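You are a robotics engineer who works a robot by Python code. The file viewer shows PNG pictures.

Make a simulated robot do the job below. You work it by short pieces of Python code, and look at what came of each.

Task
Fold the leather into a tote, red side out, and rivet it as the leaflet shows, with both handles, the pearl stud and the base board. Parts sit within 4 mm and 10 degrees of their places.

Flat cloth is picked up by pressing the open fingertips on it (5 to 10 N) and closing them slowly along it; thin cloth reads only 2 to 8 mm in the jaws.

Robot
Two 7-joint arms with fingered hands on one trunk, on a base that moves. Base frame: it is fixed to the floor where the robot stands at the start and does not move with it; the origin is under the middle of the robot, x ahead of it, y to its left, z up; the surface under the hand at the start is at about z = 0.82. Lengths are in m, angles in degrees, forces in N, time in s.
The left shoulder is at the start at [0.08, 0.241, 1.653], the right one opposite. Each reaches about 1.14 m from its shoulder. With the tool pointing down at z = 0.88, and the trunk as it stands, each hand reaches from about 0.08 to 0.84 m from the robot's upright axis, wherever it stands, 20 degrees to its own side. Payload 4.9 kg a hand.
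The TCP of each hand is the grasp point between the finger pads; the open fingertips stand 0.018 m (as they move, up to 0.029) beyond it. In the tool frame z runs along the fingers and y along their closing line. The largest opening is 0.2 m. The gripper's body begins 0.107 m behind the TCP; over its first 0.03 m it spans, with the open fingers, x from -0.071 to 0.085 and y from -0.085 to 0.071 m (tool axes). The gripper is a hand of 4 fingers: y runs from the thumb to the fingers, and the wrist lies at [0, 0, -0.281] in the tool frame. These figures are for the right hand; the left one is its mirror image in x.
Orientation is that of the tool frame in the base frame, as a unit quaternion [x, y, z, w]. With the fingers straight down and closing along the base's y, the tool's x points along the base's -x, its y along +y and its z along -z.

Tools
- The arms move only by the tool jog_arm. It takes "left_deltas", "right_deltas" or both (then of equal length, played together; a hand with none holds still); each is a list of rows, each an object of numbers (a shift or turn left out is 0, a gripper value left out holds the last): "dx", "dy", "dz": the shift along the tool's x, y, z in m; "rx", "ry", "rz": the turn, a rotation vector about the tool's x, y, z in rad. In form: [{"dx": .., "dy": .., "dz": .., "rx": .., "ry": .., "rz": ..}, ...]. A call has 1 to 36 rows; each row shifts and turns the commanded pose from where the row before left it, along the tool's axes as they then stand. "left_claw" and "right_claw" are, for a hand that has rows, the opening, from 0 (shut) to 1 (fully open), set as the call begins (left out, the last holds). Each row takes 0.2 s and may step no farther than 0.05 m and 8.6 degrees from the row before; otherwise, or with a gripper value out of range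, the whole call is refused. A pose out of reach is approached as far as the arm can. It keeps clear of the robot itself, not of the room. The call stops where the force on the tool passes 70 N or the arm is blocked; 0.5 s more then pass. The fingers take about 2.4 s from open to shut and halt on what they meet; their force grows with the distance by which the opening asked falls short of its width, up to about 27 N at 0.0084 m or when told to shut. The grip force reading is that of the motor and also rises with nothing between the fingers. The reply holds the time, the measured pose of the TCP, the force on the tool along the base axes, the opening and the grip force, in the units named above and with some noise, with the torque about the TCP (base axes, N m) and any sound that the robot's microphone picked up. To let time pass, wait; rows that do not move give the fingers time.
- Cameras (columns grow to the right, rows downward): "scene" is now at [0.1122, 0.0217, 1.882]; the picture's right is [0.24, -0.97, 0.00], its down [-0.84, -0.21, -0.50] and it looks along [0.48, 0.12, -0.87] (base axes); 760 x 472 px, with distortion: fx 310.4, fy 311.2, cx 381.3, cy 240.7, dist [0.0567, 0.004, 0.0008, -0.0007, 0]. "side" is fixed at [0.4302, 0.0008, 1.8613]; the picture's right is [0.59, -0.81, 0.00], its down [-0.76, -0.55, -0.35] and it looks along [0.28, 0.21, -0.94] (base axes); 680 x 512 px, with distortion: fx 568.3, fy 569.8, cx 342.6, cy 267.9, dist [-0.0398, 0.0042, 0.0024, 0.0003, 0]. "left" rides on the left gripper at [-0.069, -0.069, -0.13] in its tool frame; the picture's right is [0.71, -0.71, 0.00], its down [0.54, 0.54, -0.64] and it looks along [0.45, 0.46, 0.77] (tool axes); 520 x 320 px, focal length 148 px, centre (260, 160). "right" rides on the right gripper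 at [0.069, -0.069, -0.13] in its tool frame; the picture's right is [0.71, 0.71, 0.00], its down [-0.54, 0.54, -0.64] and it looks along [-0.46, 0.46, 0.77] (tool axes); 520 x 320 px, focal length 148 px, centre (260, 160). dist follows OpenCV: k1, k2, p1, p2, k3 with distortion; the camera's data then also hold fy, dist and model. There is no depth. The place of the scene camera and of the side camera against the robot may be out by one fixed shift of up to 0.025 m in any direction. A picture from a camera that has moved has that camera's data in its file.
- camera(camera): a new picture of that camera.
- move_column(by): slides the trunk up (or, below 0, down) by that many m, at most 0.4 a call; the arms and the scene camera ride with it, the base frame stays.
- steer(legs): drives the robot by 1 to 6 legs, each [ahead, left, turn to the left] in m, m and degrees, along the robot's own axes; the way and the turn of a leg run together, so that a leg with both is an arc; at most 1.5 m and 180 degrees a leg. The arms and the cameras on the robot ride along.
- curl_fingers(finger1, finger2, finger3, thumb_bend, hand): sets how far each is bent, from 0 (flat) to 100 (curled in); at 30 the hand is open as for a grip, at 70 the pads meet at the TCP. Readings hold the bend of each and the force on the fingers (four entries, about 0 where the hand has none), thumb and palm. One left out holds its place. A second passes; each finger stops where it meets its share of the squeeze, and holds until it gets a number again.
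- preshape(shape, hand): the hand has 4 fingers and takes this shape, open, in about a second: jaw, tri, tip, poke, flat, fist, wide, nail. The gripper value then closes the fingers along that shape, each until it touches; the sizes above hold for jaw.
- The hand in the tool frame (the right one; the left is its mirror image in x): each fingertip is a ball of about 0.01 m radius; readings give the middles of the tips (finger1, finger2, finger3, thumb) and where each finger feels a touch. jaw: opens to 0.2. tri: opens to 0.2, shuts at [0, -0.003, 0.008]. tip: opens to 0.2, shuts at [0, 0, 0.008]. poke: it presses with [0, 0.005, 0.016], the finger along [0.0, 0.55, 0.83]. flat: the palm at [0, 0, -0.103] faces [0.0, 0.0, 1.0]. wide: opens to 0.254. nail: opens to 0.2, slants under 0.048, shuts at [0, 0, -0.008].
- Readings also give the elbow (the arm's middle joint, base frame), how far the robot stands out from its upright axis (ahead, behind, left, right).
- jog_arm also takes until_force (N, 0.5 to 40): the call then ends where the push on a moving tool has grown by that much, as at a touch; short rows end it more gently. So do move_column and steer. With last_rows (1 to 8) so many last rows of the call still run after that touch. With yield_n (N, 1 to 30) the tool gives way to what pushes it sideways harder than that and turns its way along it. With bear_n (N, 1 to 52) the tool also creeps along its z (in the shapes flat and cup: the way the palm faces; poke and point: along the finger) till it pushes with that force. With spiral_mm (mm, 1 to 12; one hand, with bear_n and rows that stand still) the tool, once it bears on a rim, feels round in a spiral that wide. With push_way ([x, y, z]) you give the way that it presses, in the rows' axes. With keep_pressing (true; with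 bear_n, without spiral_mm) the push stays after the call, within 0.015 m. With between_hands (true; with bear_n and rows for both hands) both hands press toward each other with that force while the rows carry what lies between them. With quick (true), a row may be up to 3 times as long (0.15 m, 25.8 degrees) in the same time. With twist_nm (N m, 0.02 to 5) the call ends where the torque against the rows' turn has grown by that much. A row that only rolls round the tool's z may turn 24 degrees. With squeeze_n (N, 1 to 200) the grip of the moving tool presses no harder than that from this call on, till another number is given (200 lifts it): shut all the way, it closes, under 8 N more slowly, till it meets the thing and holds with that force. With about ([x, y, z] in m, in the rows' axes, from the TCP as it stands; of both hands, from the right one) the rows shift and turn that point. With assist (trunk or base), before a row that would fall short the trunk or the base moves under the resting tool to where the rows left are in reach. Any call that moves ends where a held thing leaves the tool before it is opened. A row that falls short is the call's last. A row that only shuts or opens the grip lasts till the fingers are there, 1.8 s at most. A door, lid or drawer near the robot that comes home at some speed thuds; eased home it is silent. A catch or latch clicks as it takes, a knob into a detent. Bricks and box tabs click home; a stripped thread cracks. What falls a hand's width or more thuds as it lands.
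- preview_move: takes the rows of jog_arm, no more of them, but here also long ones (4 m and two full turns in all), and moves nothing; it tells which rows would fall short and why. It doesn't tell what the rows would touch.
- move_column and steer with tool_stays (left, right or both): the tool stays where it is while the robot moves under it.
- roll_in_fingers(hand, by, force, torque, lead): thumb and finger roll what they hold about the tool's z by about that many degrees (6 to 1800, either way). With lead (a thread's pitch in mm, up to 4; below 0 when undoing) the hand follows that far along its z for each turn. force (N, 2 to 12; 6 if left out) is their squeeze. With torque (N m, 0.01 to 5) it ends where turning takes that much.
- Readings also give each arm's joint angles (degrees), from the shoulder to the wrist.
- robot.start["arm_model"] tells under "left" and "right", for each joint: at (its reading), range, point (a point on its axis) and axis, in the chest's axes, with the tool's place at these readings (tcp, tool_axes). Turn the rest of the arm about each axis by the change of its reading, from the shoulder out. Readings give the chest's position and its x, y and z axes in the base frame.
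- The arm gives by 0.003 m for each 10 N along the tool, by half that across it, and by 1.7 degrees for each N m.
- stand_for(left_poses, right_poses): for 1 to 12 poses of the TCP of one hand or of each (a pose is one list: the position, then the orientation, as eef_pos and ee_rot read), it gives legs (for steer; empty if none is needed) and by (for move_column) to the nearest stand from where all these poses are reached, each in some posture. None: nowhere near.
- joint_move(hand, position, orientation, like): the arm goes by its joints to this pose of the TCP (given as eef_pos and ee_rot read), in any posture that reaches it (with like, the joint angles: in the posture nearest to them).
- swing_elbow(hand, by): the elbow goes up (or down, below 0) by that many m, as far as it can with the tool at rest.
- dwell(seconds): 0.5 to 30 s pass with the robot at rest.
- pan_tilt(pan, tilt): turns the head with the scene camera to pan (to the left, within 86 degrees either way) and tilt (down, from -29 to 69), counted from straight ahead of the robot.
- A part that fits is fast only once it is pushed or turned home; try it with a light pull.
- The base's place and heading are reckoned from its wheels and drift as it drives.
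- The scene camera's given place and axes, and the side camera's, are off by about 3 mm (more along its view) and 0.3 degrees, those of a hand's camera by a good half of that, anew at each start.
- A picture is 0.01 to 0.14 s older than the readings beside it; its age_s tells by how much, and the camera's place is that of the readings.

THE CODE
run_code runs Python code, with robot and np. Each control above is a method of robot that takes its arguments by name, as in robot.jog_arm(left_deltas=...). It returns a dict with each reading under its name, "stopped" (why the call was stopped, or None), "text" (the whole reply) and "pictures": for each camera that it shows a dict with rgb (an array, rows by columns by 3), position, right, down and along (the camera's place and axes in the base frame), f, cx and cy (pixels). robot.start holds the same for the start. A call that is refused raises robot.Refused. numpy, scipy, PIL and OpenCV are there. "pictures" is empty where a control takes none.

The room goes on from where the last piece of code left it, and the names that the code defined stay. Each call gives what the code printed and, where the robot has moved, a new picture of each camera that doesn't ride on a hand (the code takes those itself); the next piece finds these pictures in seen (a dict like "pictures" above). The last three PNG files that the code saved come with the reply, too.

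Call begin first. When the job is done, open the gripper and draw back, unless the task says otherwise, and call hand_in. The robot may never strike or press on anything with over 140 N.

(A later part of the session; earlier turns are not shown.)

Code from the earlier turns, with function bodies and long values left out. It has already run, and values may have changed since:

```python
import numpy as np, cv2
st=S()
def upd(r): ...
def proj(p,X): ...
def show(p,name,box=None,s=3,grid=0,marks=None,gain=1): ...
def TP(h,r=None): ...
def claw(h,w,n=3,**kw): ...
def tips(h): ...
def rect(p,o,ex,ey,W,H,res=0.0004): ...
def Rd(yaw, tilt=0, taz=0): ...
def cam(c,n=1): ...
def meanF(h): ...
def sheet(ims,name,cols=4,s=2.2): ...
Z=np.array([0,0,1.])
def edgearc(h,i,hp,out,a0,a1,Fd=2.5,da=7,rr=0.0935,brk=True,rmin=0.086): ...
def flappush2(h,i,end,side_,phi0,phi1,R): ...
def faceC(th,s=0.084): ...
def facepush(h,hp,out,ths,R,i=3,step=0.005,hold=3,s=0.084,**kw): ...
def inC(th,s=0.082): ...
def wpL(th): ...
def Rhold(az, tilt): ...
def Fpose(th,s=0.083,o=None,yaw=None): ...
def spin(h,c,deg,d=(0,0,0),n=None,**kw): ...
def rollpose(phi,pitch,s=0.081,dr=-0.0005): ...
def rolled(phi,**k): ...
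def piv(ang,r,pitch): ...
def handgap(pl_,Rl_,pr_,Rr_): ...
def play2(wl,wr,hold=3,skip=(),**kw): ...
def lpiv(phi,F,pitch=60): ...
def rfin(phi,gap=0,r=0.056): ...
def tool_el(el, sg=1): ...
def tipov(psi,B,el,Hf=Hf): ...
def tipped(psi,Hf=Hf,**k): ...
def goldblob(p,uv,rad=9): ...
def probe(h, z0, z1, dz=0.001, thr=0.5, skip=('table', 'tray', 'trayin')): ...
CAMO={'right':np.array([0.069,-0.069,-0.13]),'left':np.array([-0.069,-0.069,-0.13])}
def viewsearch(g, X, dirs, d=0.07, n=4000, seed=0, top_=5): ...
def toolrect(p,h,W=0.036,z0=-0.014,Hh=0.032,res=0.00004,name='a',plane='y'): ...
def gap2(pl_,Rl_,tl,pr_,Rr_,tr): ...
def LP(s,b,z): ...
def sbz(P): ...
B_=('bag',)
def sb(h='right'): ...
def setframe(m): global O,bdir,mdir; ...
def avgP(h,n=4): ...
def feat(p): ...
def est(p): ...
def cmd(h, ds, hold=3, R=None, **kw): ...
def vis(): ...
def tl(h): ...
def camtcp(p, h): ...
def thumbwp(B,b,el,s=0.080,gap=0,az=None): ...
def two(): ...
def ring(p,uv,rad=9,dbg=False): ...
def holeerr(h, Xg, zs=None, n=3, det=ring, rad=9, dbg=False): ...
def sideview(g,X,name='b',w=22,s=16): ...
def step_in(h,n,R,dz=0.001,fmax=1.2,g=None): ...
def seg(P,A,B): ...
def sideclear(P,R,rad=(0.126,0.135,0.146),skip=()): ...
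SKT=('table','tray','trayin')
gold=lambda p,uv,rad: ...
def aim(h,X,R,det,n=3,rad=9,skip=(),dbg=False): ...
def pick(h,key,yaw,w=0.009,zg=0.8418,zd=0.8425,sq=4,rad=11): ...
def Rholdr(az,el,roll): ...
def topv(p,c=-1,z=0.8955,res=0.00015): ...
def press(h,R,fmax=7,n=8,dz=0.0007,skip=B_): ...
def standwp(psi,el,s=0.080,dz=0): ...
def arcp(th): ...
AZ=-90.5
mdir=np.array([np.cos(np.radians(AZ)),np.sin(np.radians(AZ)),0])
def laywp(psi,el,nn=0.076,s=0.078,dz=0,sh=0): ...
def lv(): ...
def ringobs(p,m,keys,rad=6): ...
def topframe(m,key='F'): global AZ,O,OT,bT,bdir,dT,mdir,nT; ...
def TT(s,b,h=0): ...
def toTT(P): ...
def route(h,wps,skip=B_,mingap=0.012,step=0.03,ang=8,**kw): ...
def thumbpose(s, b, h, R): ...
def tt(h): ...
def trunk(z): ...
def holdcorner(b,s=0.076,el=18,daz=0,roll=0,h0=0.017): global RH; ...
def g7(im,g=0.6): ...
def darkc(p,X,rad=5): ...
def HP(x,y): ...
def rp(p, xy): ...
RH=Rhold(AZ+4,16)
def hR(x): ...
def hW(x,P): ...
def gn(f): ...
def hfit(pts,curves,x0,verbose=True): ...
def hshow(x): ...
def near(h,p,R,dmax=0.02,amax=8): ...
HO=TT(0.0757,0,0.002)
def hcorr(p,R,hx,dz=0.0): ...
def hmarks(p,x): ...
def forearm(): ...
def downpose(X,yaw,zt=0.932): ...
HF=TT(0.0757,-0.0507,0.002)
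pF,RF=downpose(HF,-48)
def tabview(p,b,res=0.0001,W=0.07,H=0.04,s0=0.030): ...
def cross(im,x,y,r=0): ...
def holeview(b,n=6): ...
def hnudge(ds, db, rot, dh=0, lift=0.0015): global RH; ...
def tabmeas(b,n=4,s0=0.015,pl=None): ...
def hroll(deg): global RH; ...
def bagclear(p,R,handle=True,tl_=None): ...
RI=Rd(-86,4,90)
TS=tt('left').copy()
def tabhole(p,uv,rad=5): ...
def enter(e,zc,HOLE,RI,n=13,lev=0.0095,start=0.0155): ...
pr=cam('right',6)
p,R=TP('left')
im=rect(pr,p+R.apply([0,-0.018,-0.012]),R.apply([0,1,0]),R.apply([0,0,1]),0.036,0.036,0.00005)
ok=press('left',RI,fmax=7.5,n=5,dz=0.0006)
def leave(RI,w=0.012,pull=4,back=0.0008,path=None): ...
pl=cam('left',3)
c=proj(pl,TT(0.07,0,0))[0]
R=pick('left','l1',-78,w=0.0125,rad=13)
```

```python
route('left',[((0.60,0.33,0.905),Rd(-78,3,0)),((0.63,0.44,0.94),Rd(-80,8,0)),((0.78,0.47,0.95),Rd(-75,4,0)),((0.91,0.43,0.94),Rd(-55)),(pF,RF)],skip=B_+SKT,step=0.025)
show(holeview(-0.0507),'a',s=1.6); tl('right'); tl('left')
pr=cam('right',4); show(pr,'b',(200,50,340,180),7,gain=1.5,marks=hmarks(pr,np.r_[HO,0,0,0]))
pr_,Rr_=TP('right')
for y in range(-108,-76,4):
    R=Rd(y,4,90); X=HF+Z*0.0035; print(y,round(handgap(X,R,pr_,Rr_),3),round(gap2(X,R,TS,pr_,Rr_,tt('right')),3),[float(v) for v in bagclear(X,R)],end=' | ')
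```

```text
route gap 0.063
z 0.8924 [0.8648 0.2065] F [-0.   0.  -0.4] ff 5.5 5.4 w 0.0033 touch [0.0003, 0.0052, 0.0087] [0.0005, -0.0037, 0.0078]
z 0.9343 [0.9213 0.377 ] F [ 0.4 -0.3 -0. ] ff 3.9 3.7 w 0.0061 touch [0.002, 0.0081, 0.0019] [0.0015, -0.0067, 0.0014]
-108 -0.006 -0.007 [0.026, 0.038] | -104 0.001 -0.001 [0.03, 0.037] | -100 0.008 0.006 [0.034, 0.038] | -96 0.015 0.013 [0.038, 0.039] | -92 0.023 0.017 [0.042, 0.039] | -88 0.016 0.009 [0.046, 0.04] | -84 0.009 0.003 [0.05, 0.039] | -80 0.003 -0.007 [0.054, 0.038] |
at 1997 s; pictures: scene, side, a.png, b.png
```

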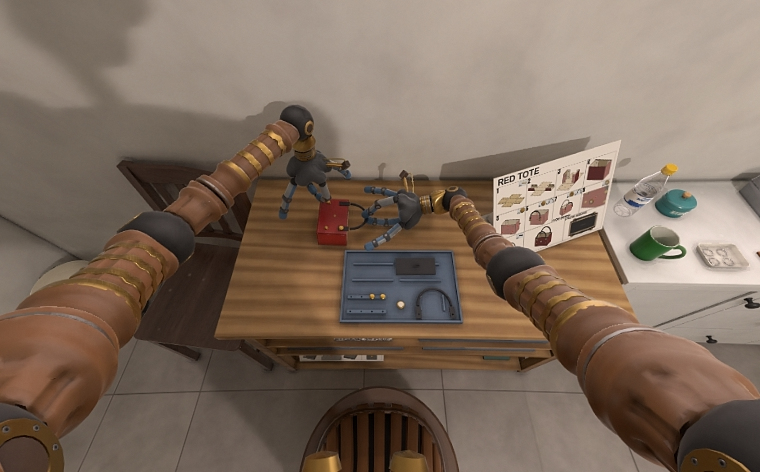

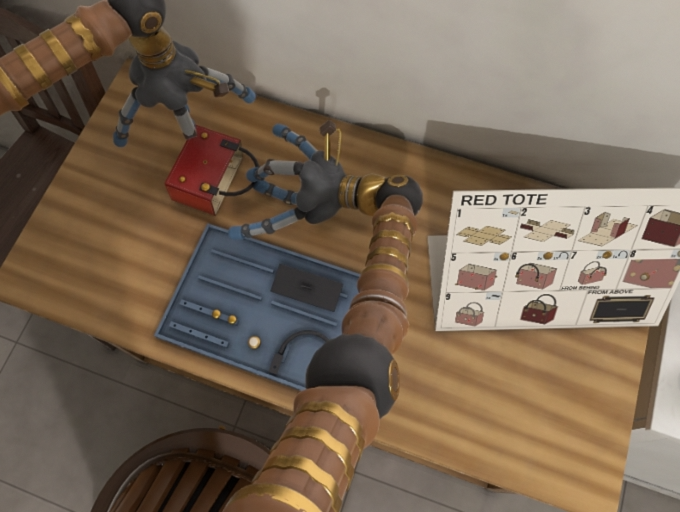

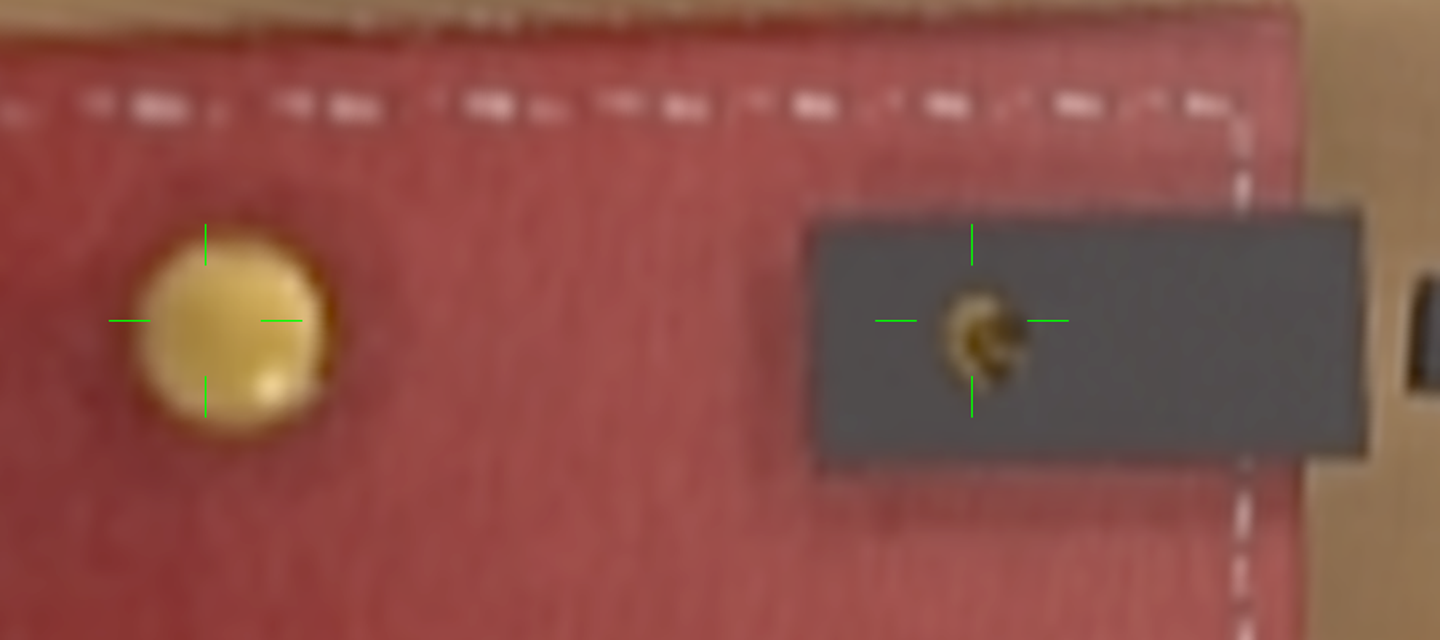

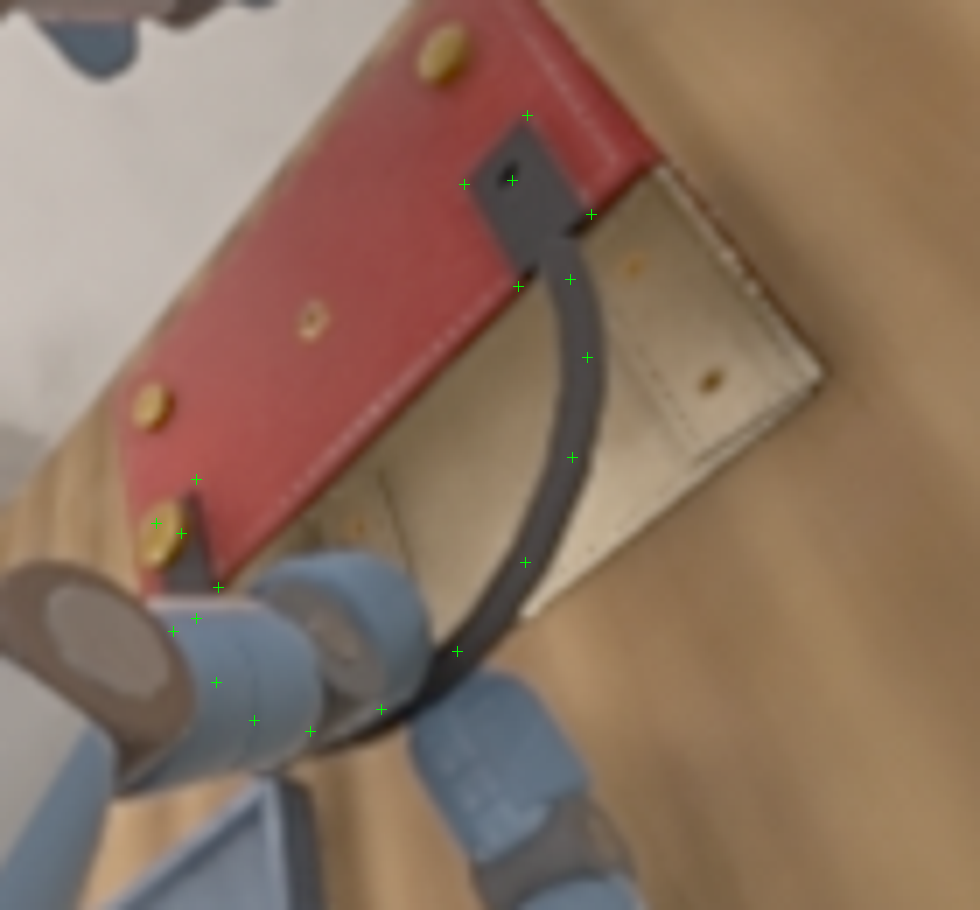

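```python
def touchavg(n=5):
    L=[]
    for i in range(n):
        upd(robot.dwell(seconds=0.5)); t=st.r['left_touch']; L.append([t[1],t[3]])
    return np.mean(L,0).round(4)
print(touchavg(),st.r['left_gripper_width'])
p=cam('left',4); show(p,'a',(225,120,305,190),8)
pr=cam('right',6); p,R=TP('left'); print(proj(pr,p))
```

```text
[[ 0.0018  0.0079  0.0021]
 [ 0.0011 -0.0074  0.001 ]] 0.0061
[[247.1143  29.2324]]
at 2000 s; pictures: scene, side, a.png
```

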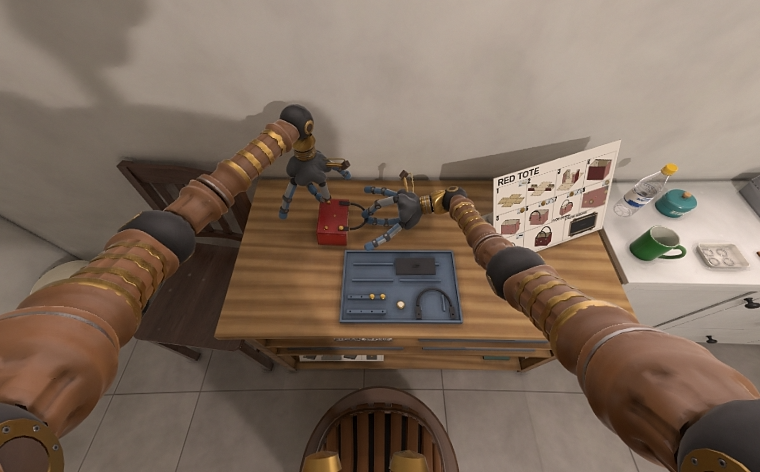

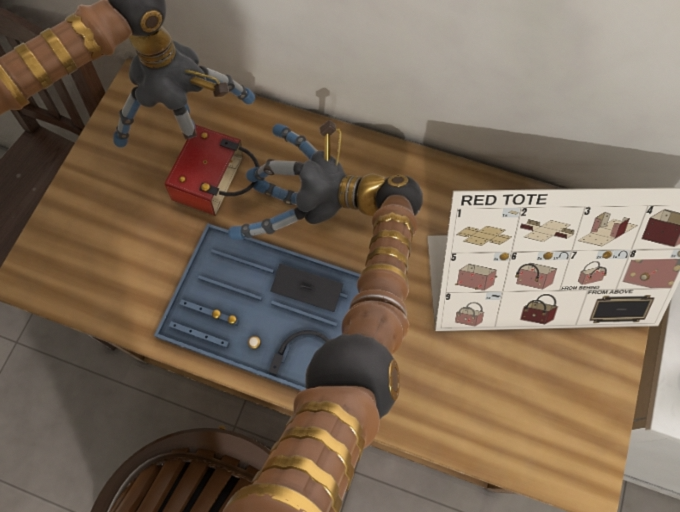

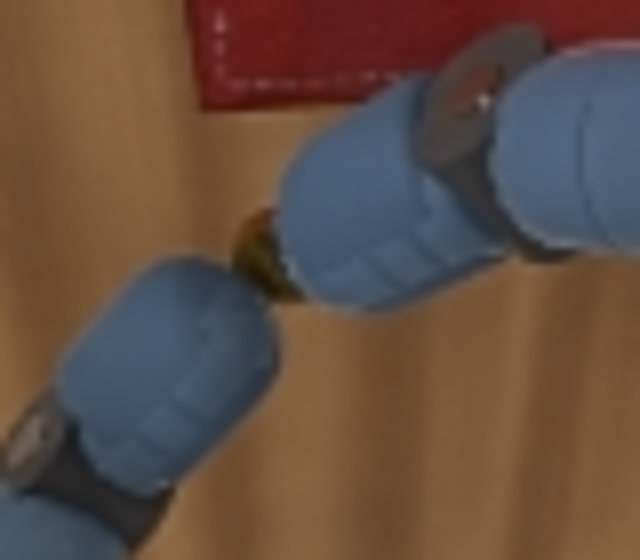

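```python
def stemview():
    pr=cam('right',8); p,R=TP('left'); d=p-pr['position']; zt=R.apply([0,0,1]); ex=np.cross(zt,d); ex/=np.linalg.norm(ex); ex*=-1
    im=g7(rect(pr,p-ex*0.018-zt*0.012,ex,zt,0.036,0.036,0.00006),0.55).copy(); cv2.line(im,(300,0),(300,60),(0,255,0),1); cv2.line(im,(300,520),(300,600),(0,255,0),1); print('ex in tool',R.inv().apply(ex).round(2)); return im
route('left',[((0.90,0.37,0.935),Rd(-50))]); i1=stemview()
RI=Rd(-92,4,90); xax=RI.apply([1,0,0]); HOLE=TT(0.0772,-0.0495,0.003)
route('left',[((0.91,0.38,0.94),Rd(-90)),(HOLE+xax*0.03+Z*0.04,RI),(HOLE+xax*0.018+Z*0.022,RI)],step=0.015); i2=stemview(); tl('left')
sheet([i1,i2],'b',cols=2,s=1)
pl=cam('left',6); im=tabview(pl,-0.0507,W=0.09,s0=0.015); im=cross(cross(im,(0.0757-0.015)/0.0001,200),(0.0278-0.015)/0.0001,200); show(im,'a',s=1.6)
```

```text
route gap 0.052
ex in tool [ 0.53 -0.85 -0.  ]
route gap 0.022
ex in tool [-0.15 -0.99  0.  ]
z 0.9220 [0.9137 0.3138] F [ 0.1  0.2 -0.3] ff 4.3 4.2 w 0.006 touch [0.0021, 0.0082, 0.0021] [0.0009, -0.0069, 0.0004]
at 2003 s; pictures: scene, side, b.png, a.png
```

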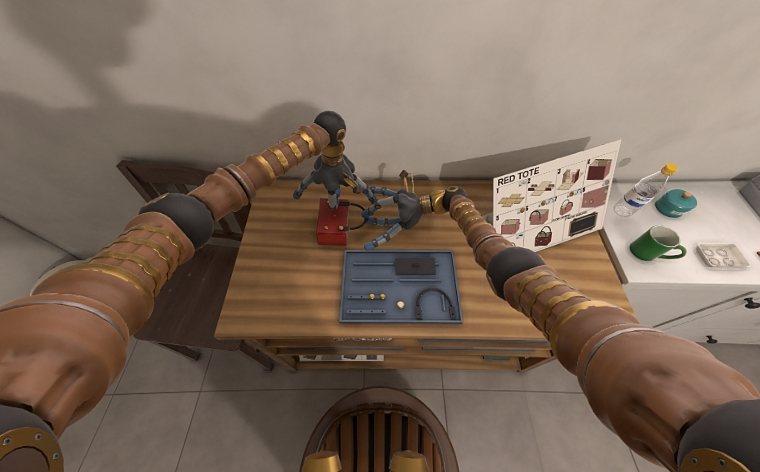

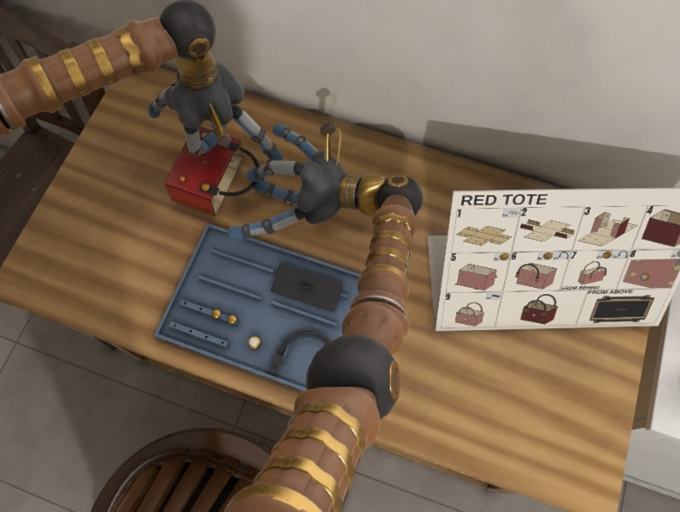

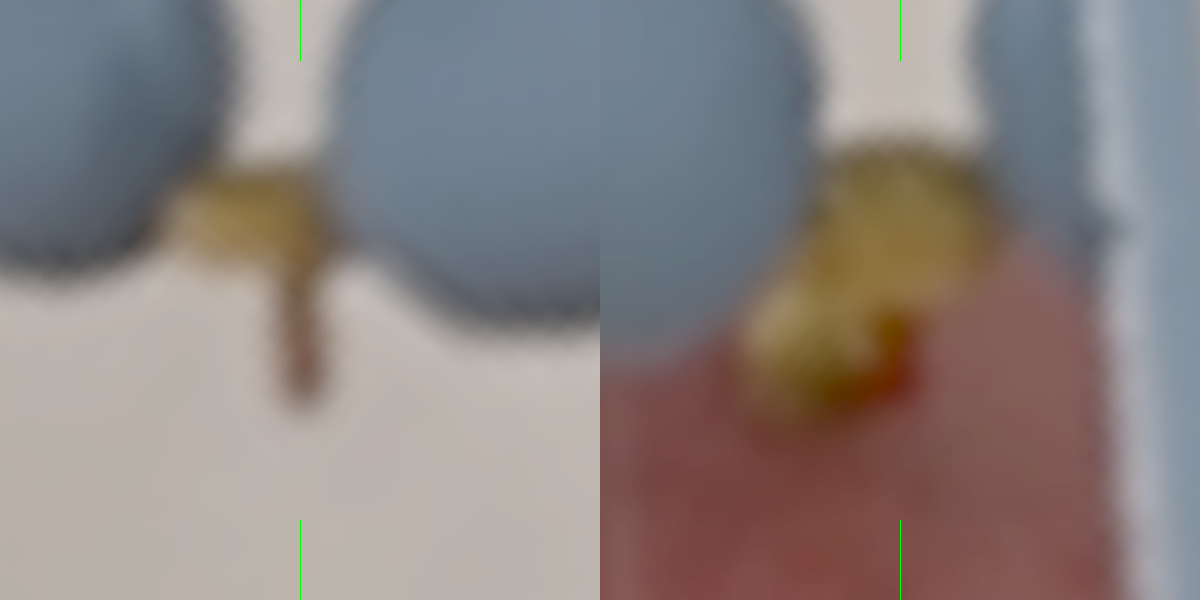

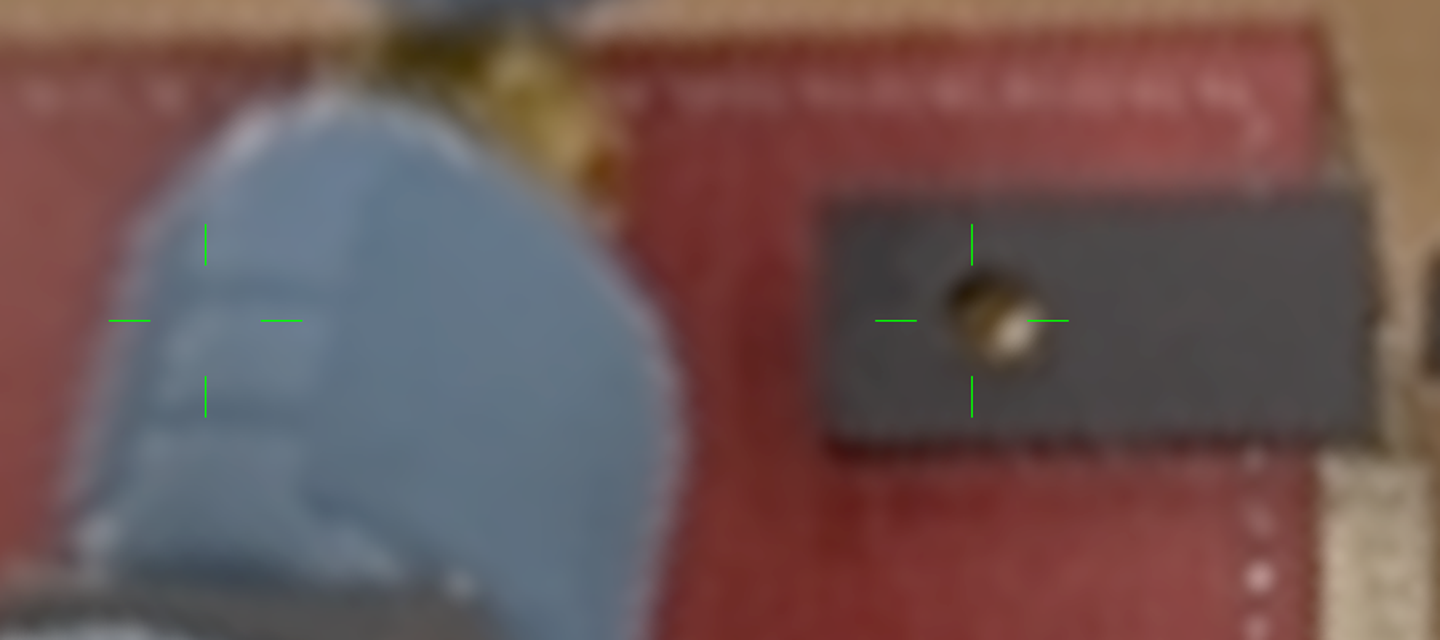

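```python
e,zc=aim('left',HOLE,RI,tabhole,n=5,skip=B_,dbg=True)
enter(e+(-xax*0.001-bT*0.0004)[:2],zc,HOLE,RI,n=14,lev=0.0115,start=0.016)
```

```text
aim [[2.2, -18.3], [1.4, -18.3], [2.2, -16.5], [1.8, -17.1], [2.1, -18.7]] [0.9149 0.2959 0.8974] 0.9212
z 0.9118 [0.9157 0.2948] F [-0.1 -0.  -0. ] ff 3.8 3.7 side 0.0 0.0 w 0.006 | other [0.0, 6.0, 0.1, 0.1, 5.9] [0.2 0.3 0.1]
z 0.9109 [0.9149 0.2949] F [-0.2  0.  -0. ] ff 4.3 4.4 side 0.0 0.0 w 0.0062 | other [0.1, 6.1, 0.1, 0.0, 6.0] [ 0.1  0.1 -0. ]
z 0.9085 [0.9158 0.2961] F [-0.8 -0.2  0.2] ff 2.6 3.0 side 0.1 0.0 w 0.0065 | other [0.0, 6.1, 0.0, 0.1, 5.9] [0.3 0.2 0. ]
  >>stopped in row 2 (left hand): the held thing left the tool; the commanded pose is now the measured one
z 0.9090 [0.9163 0.296 ] F [-0.4 -0.5  0.9] ff 0.1 0.0 side 0.1 0.0 w 0.0001 | other [0.0, 6.0, 0.1, 0.0, 6.1] [ 0.6 -0.1 -1. ]
z 0.9082 [0.9162 0.2959] F [-0.5 -0.6  2.1] ff 0.0 0.0 side 0.1 0.1 w 0.0001 | other [0.1, 6.1, 0.0, 0.0, 6.1] [ 0.3  0.1 -0.2]
at 2017 s; pictures: scene, side, a.png
```

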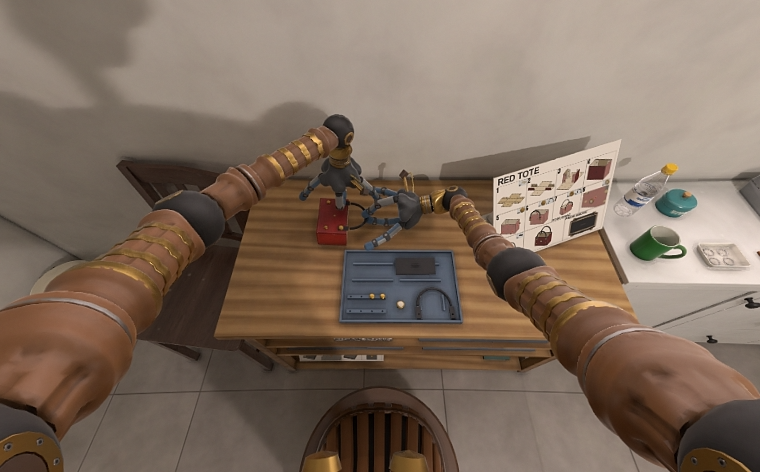

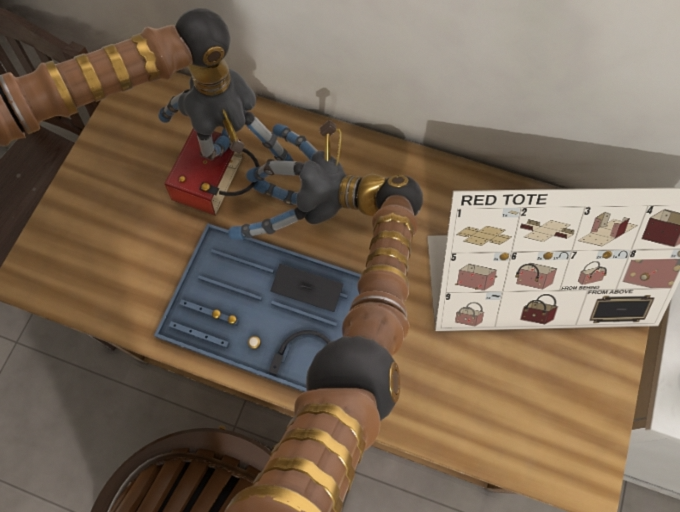

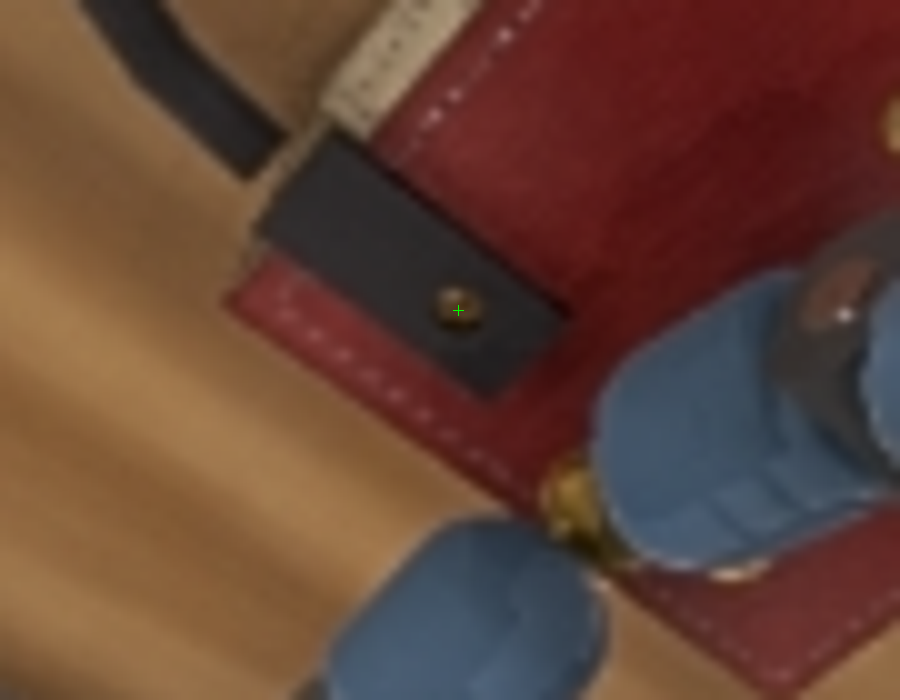

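```python
print(st.r['text'][-900:])
pl=cam('left',4); pr=cam('right',4)
show(pl,'a',(190,90,330,210),8,gain=1.5); show(pr,'b',(210,20,340,150),8,gain=1.5)
print(tt('left'),st.r['left_touch'],st.r['left_finger forces'])
```

```text
e: [-0.1, -0.4, -0.8]
right_mean force: [0.26, 0.14, -0.21]
right_ft_torque: [-0.01, -0.02, 0.0]
right_gripper_width: 0.0035
right_gripper_force: 6.4
right_shape: tip
right_bend: [26.0, 69.0, 26.0, 70.0]
right_finger forces: [0.1, 6.1, 0.0, 0.0, 6.1, 0.0]
right_fingertips: [[0.1162, 0.0, 0.0057], [0.0001, 0.0121, 0.0078], [-0.1147, -0.0004, 0.0063], [0.0007, -0.0101, 0.0078]]
right_touch: [-, [0.0008, 0.0045, 0.0079], -, [-0.0004, -0.0025, 0.0087]]
right_joint angles: [9.6, 37.6, -32.0, 30.9, 98.6, -78.4, 68.4]
right_elbow: [0.5166, 0.0521, 1.1787]
left joints allow a turn about the tool's z of: [210.0, -150.0]
trunk travel left (down, up): [-0.529, 0.311]
robot x, y, heading: [0.0741, 0.1991, 16.8]
stands out: [0.864, 0.3, 0.428, 0.346]
chest position: [0.0831, 0.1998, 1.51]
chest axes: [[0.9556, 0.2946, -0.0052], [-0.2946, 0.9556, 0.0], [0.005, 0.0016, 1.0]]
head pan, tilt: [0.0, 58.0]
Traceback (most recent call last):
  File "code255", line 5, in <module>
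    print(tt('left'),st.r['left_touch'],st.r['left_finger forces'])
                     ~~~~^^^^^^^^^^^^^^
KeyError: 'left_touch'
at 2017 s; pictures: a.png, b.png
```

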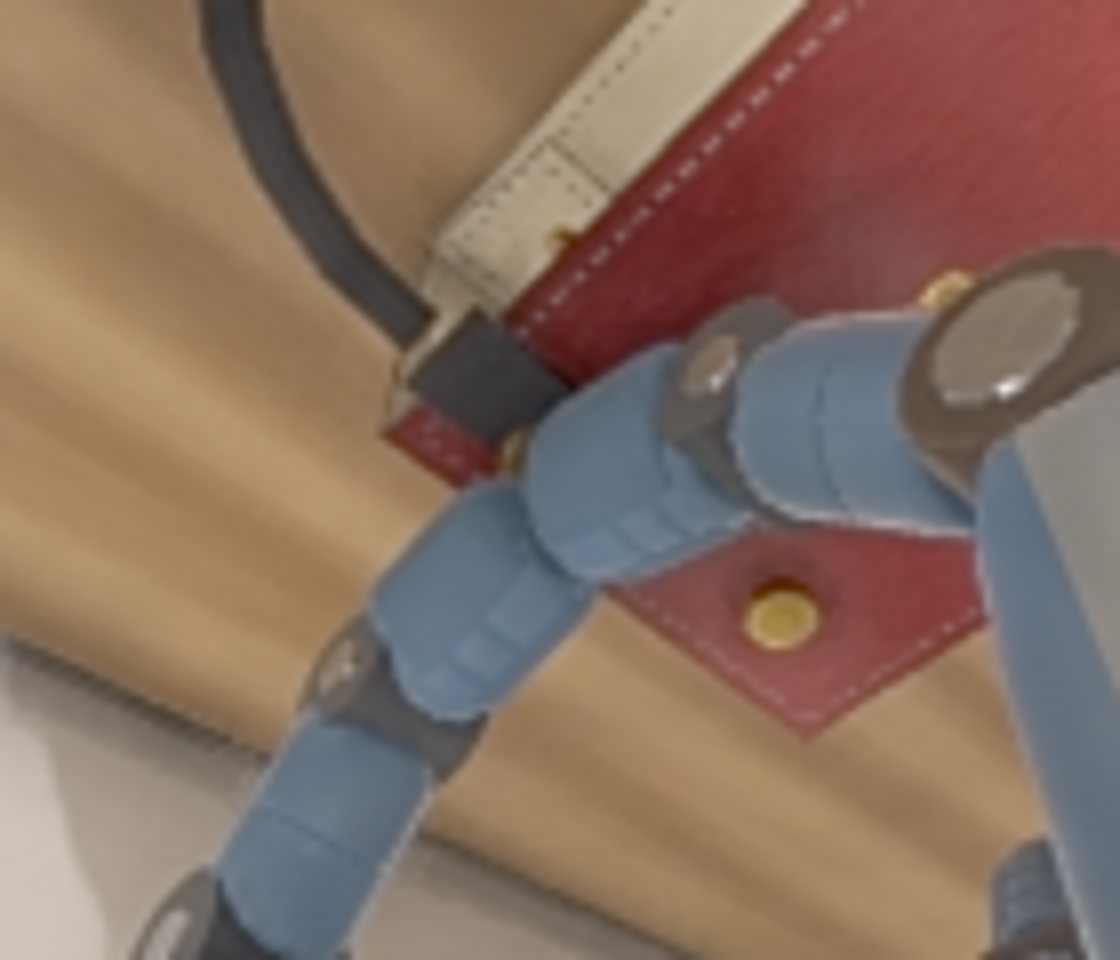

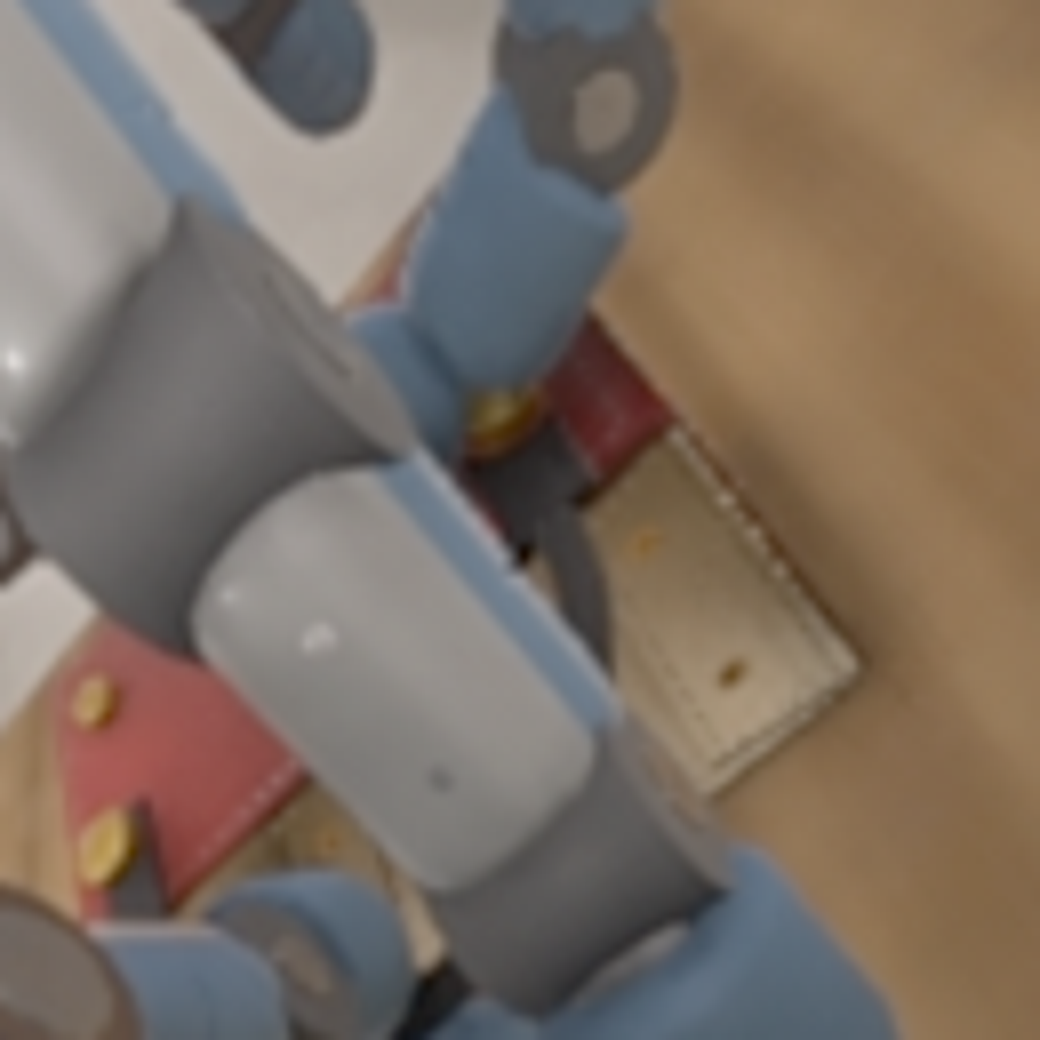

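```python
def tl2(h='left'):
    p,_=TP(h); print('z %.4f'%p[2],p[:2],'F',meanF(h).round(1),st.r[h+'_finger forces'],'w',st.r[h+'_gripper_width'])
def press2(R,fmax=7,n=8,dz=0.0006):
    for i in range(n):
        r=cmd('left',[(0,0,-dz)],R=R,hold=4,skip=B_); tl2()
        if 'snap' in r['text'] or 'click' in r['text']: return True
        if meanF('left')[2]>fmax: break
    return False
ok=press2(RI,fmax=7.5,n=12); print(ok)
pl=cam('left',4); pr=cam('right',4)
sheet([g7(pl['rgb'][100:200,210:320],0.7),g7(pr['rgb'][30:130,220:330],0.7)],'a',cols=2,s=7)
```

```text
z 0.9081 [0.9157 0.2959] F [0.3 0.  2.6] [0.0, 0.0, 0.0, 0.1, 0.0, 0.0] w 0.0001
z 0.9095 [0.9162 0.2952] F [-0.8 -0.2  4.1] [0.1, 0.0, 0.1, 0.1, 0.1, 0.0] w 0.0001
z 0.9095 [0.9162 0.2952] F [-0.3  0.1  3.8] [0.0, 0.1, 0.0, 0.0, 0.0, 0.1] w 0.0001
z 0.9090 [0.9166 0.295 ] F [-0.9 -0.2  6. ] [0.1, 0.1, 0.0, 0.0, 11.1, 0.0] w 0.0001
z 0.9082 [0.9162 0.2945] F [-0.9 -0.4  6.1] [0.0, 0.0, 0.0, 0.0, 11.1, 0.0] w 0.0001
  >>heard: pop
z 0.9058 [0.9167 0.2966] F [-0.1  0.1  1.3] [0.0, 0.1, 0.1, 0.0, 0.0, 0.1] w 0.0001
z 0.9054 [0.9169 0.2965] F [-0.4 -0.1  2. ] [0.0, 0.1, 0.0, 0.0, 0.1, 0.1] w 0.0001
z 0.9054 [0.9169 0.2965] F [-0.4  0.1  2.5] [0.0, 0.0, 0.0, 0.1, 0.0, 0.0] w 0.0001
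z 0.9053 [0.9167 0.2965] F [ 0.7 -0.1  2.6] [0.0, 0.0, 0.1, 0.1, 0.0, 0.0] w 0.0001
z 0.9047 [0.9164 0.2966] F [-0.6 -0.   4.6] [0.1, 0.1, 0.0, 0.0, 0.0, 0.0] w 0.0001
z 0.9047 [0.9163 0.2965] F [0.4 0.1 4.9] [0.1, 0.1, 0.1, 0.0, 0.1, 0.0] w 0.0001
z 0.9044 [0.9167 0.2965] F [-1.1  0.1  6.7] [0.0, 0.0, 0.0, 0.0, 0.0, 0.0] w 0.0001
False
at 2031 s; pictures: scene, side, a.png
```

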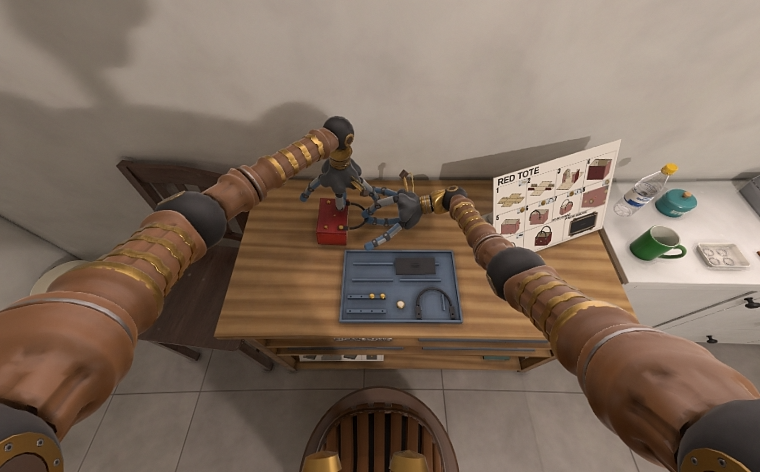

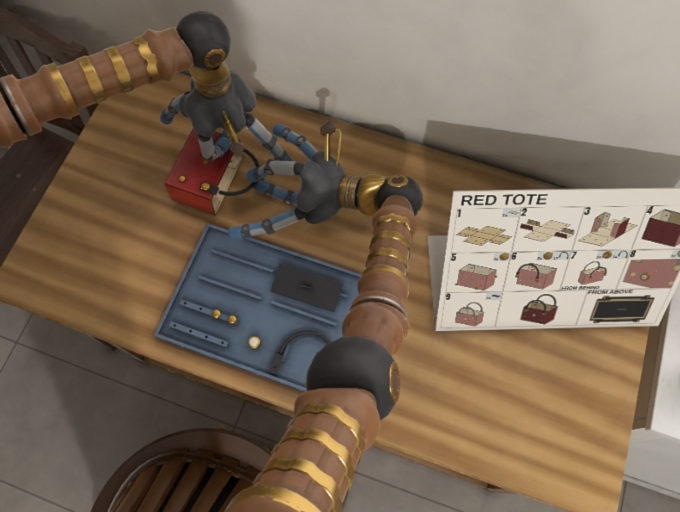

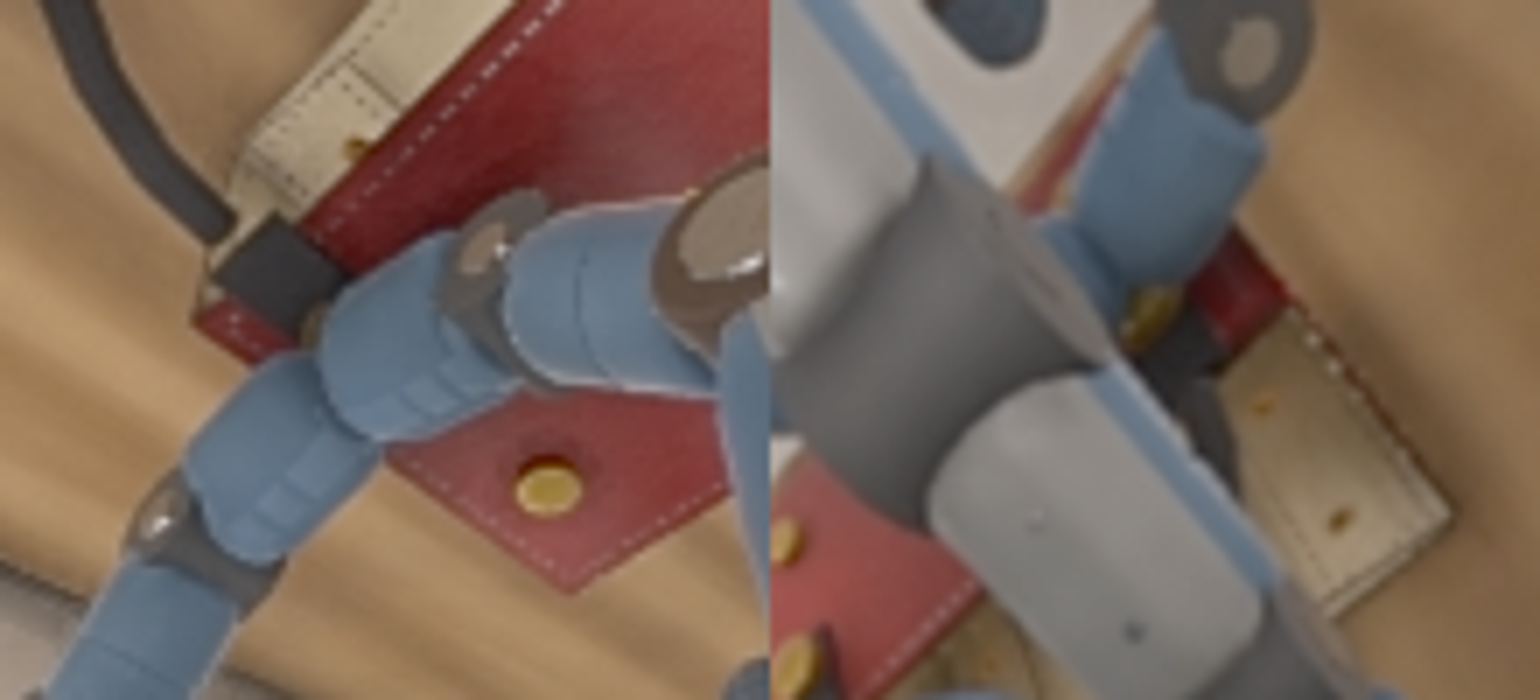

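```python
cmd('left',[(0,0,0.002),(0,0,0.004),(0,0.002,0.006),(0,0.006,0.008),(0,0.015,0.012),(0,0.02,0.01),(0,0.02,0.005)],R=RI,skip=B_)
route('left',[((0.91,0.43,0.94),Rd(-55)),(pF,RF)])
show(holeview(-0.0507),'a',s=1.4)
pr=cam('right',6); show(pr,'b',(240,40,330,130),12,gain=1.7)
```

```text
route gap 0.052
at 2035 s; pictures: scene, side, a.png, b.png
```

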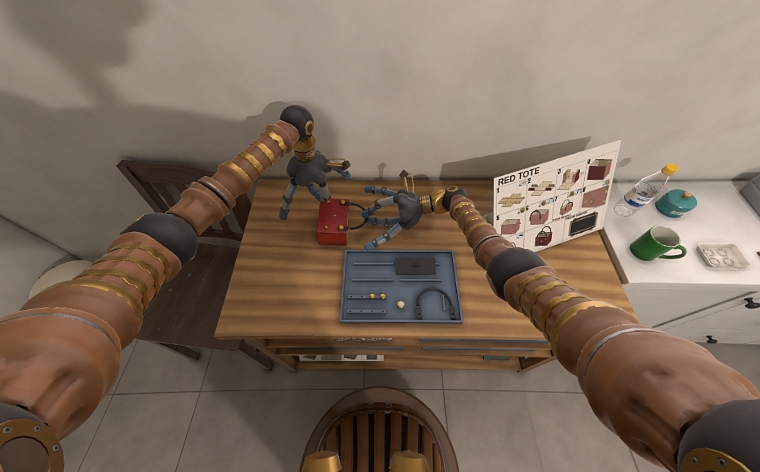

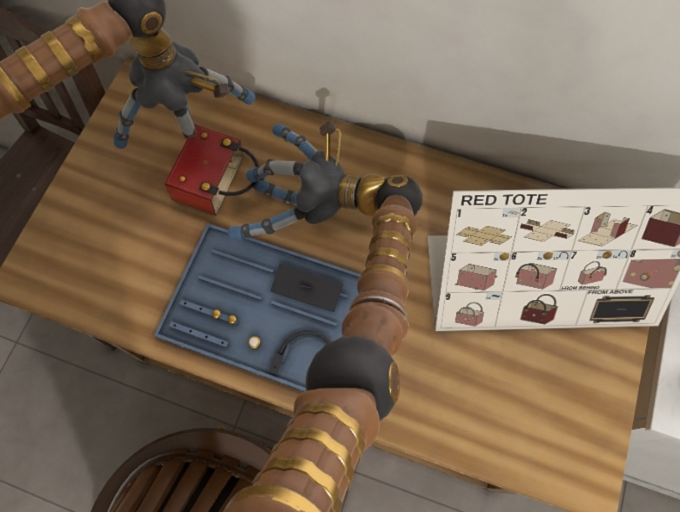

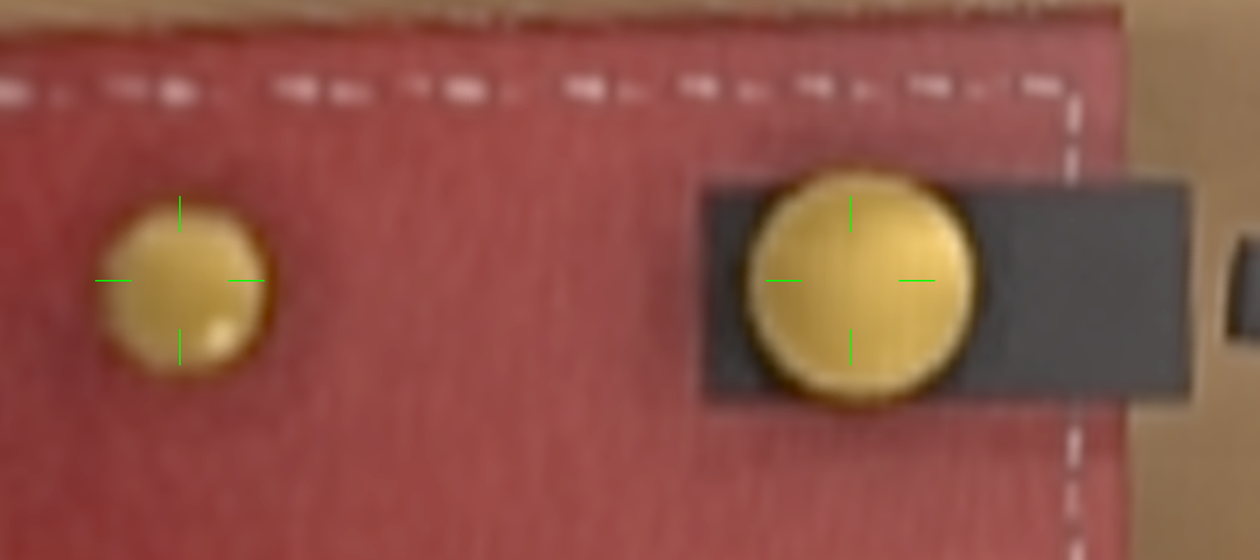

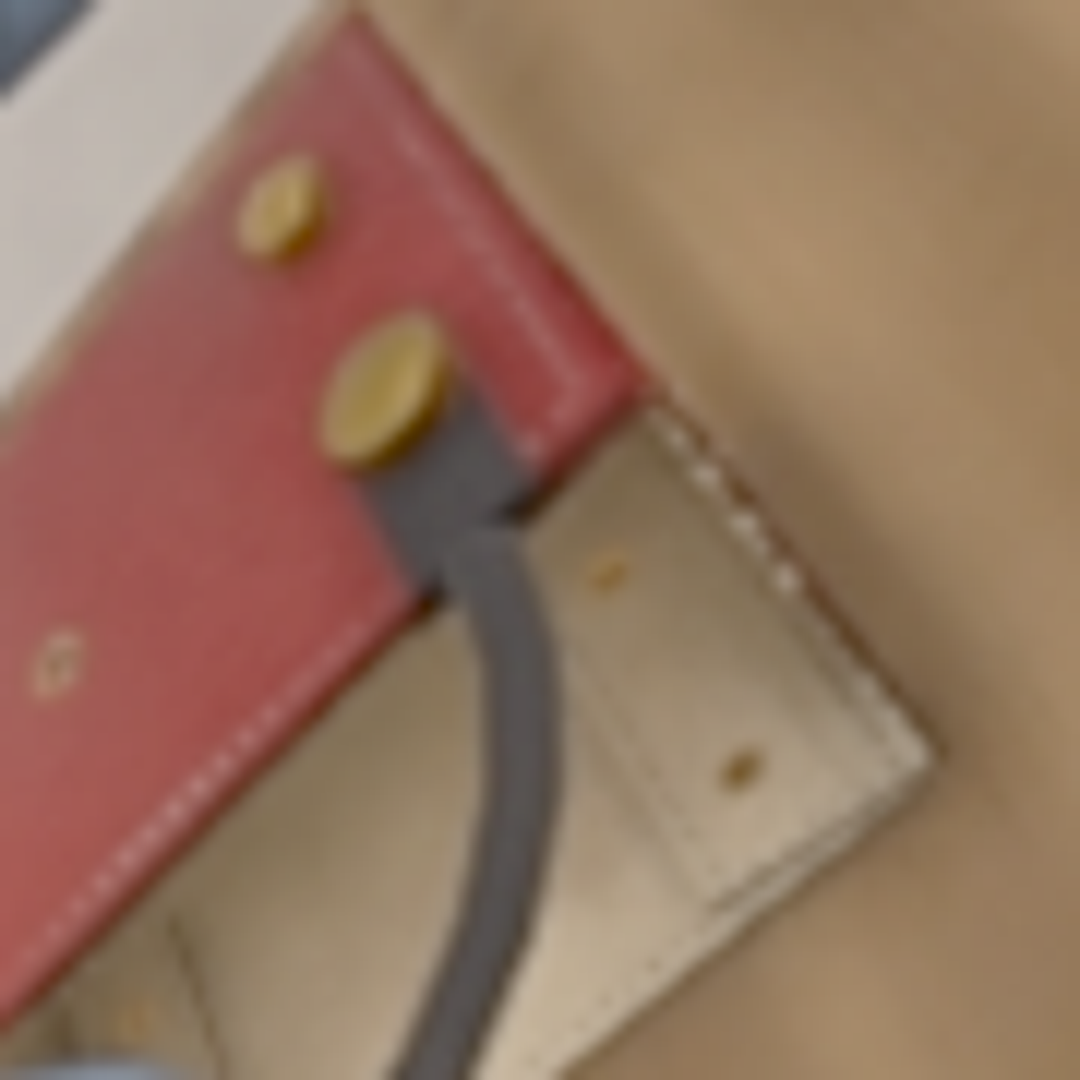

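```python
claw('right',0.022,n=5,squeeze_n=200,skip=B_+('other',)); tl('right')
route('left',[((0.90,0.45,0.95),Rd(-90))])
cmd('right',[mdir*0.009]*3,R=RH,skip=B_)
print(tips('right'))
p,_=TP('right')
pr=cam('right',4); show(pr,'b',(200,40,330,160),8,gain=1.6)
for roll in (90,-90):
    R=Rholdr(AZ+4,20,roll); print(roll,np.array([0.864,0.172,0.897])+R.apply(CAMO['right']))
```

```text
z 0.8928 [0.8646 0.2063] F [ 0.  -0.1 -0.1] ff 0.1 0.0 w 0.0213 touch None None
route gap 0.077
[[1.0124 0.1719 0.8933]
 [0.8657 0.1808 0.871 ]
 [0.7209 0.1608 0.8984]
 [0.8655 0.1929 0.9112]]
90 [0.9447 0.0324 0.8766]
-90 [0.8033 0.0681 1.0063]
at 2040 s; pictures: scene, side, b.png
```

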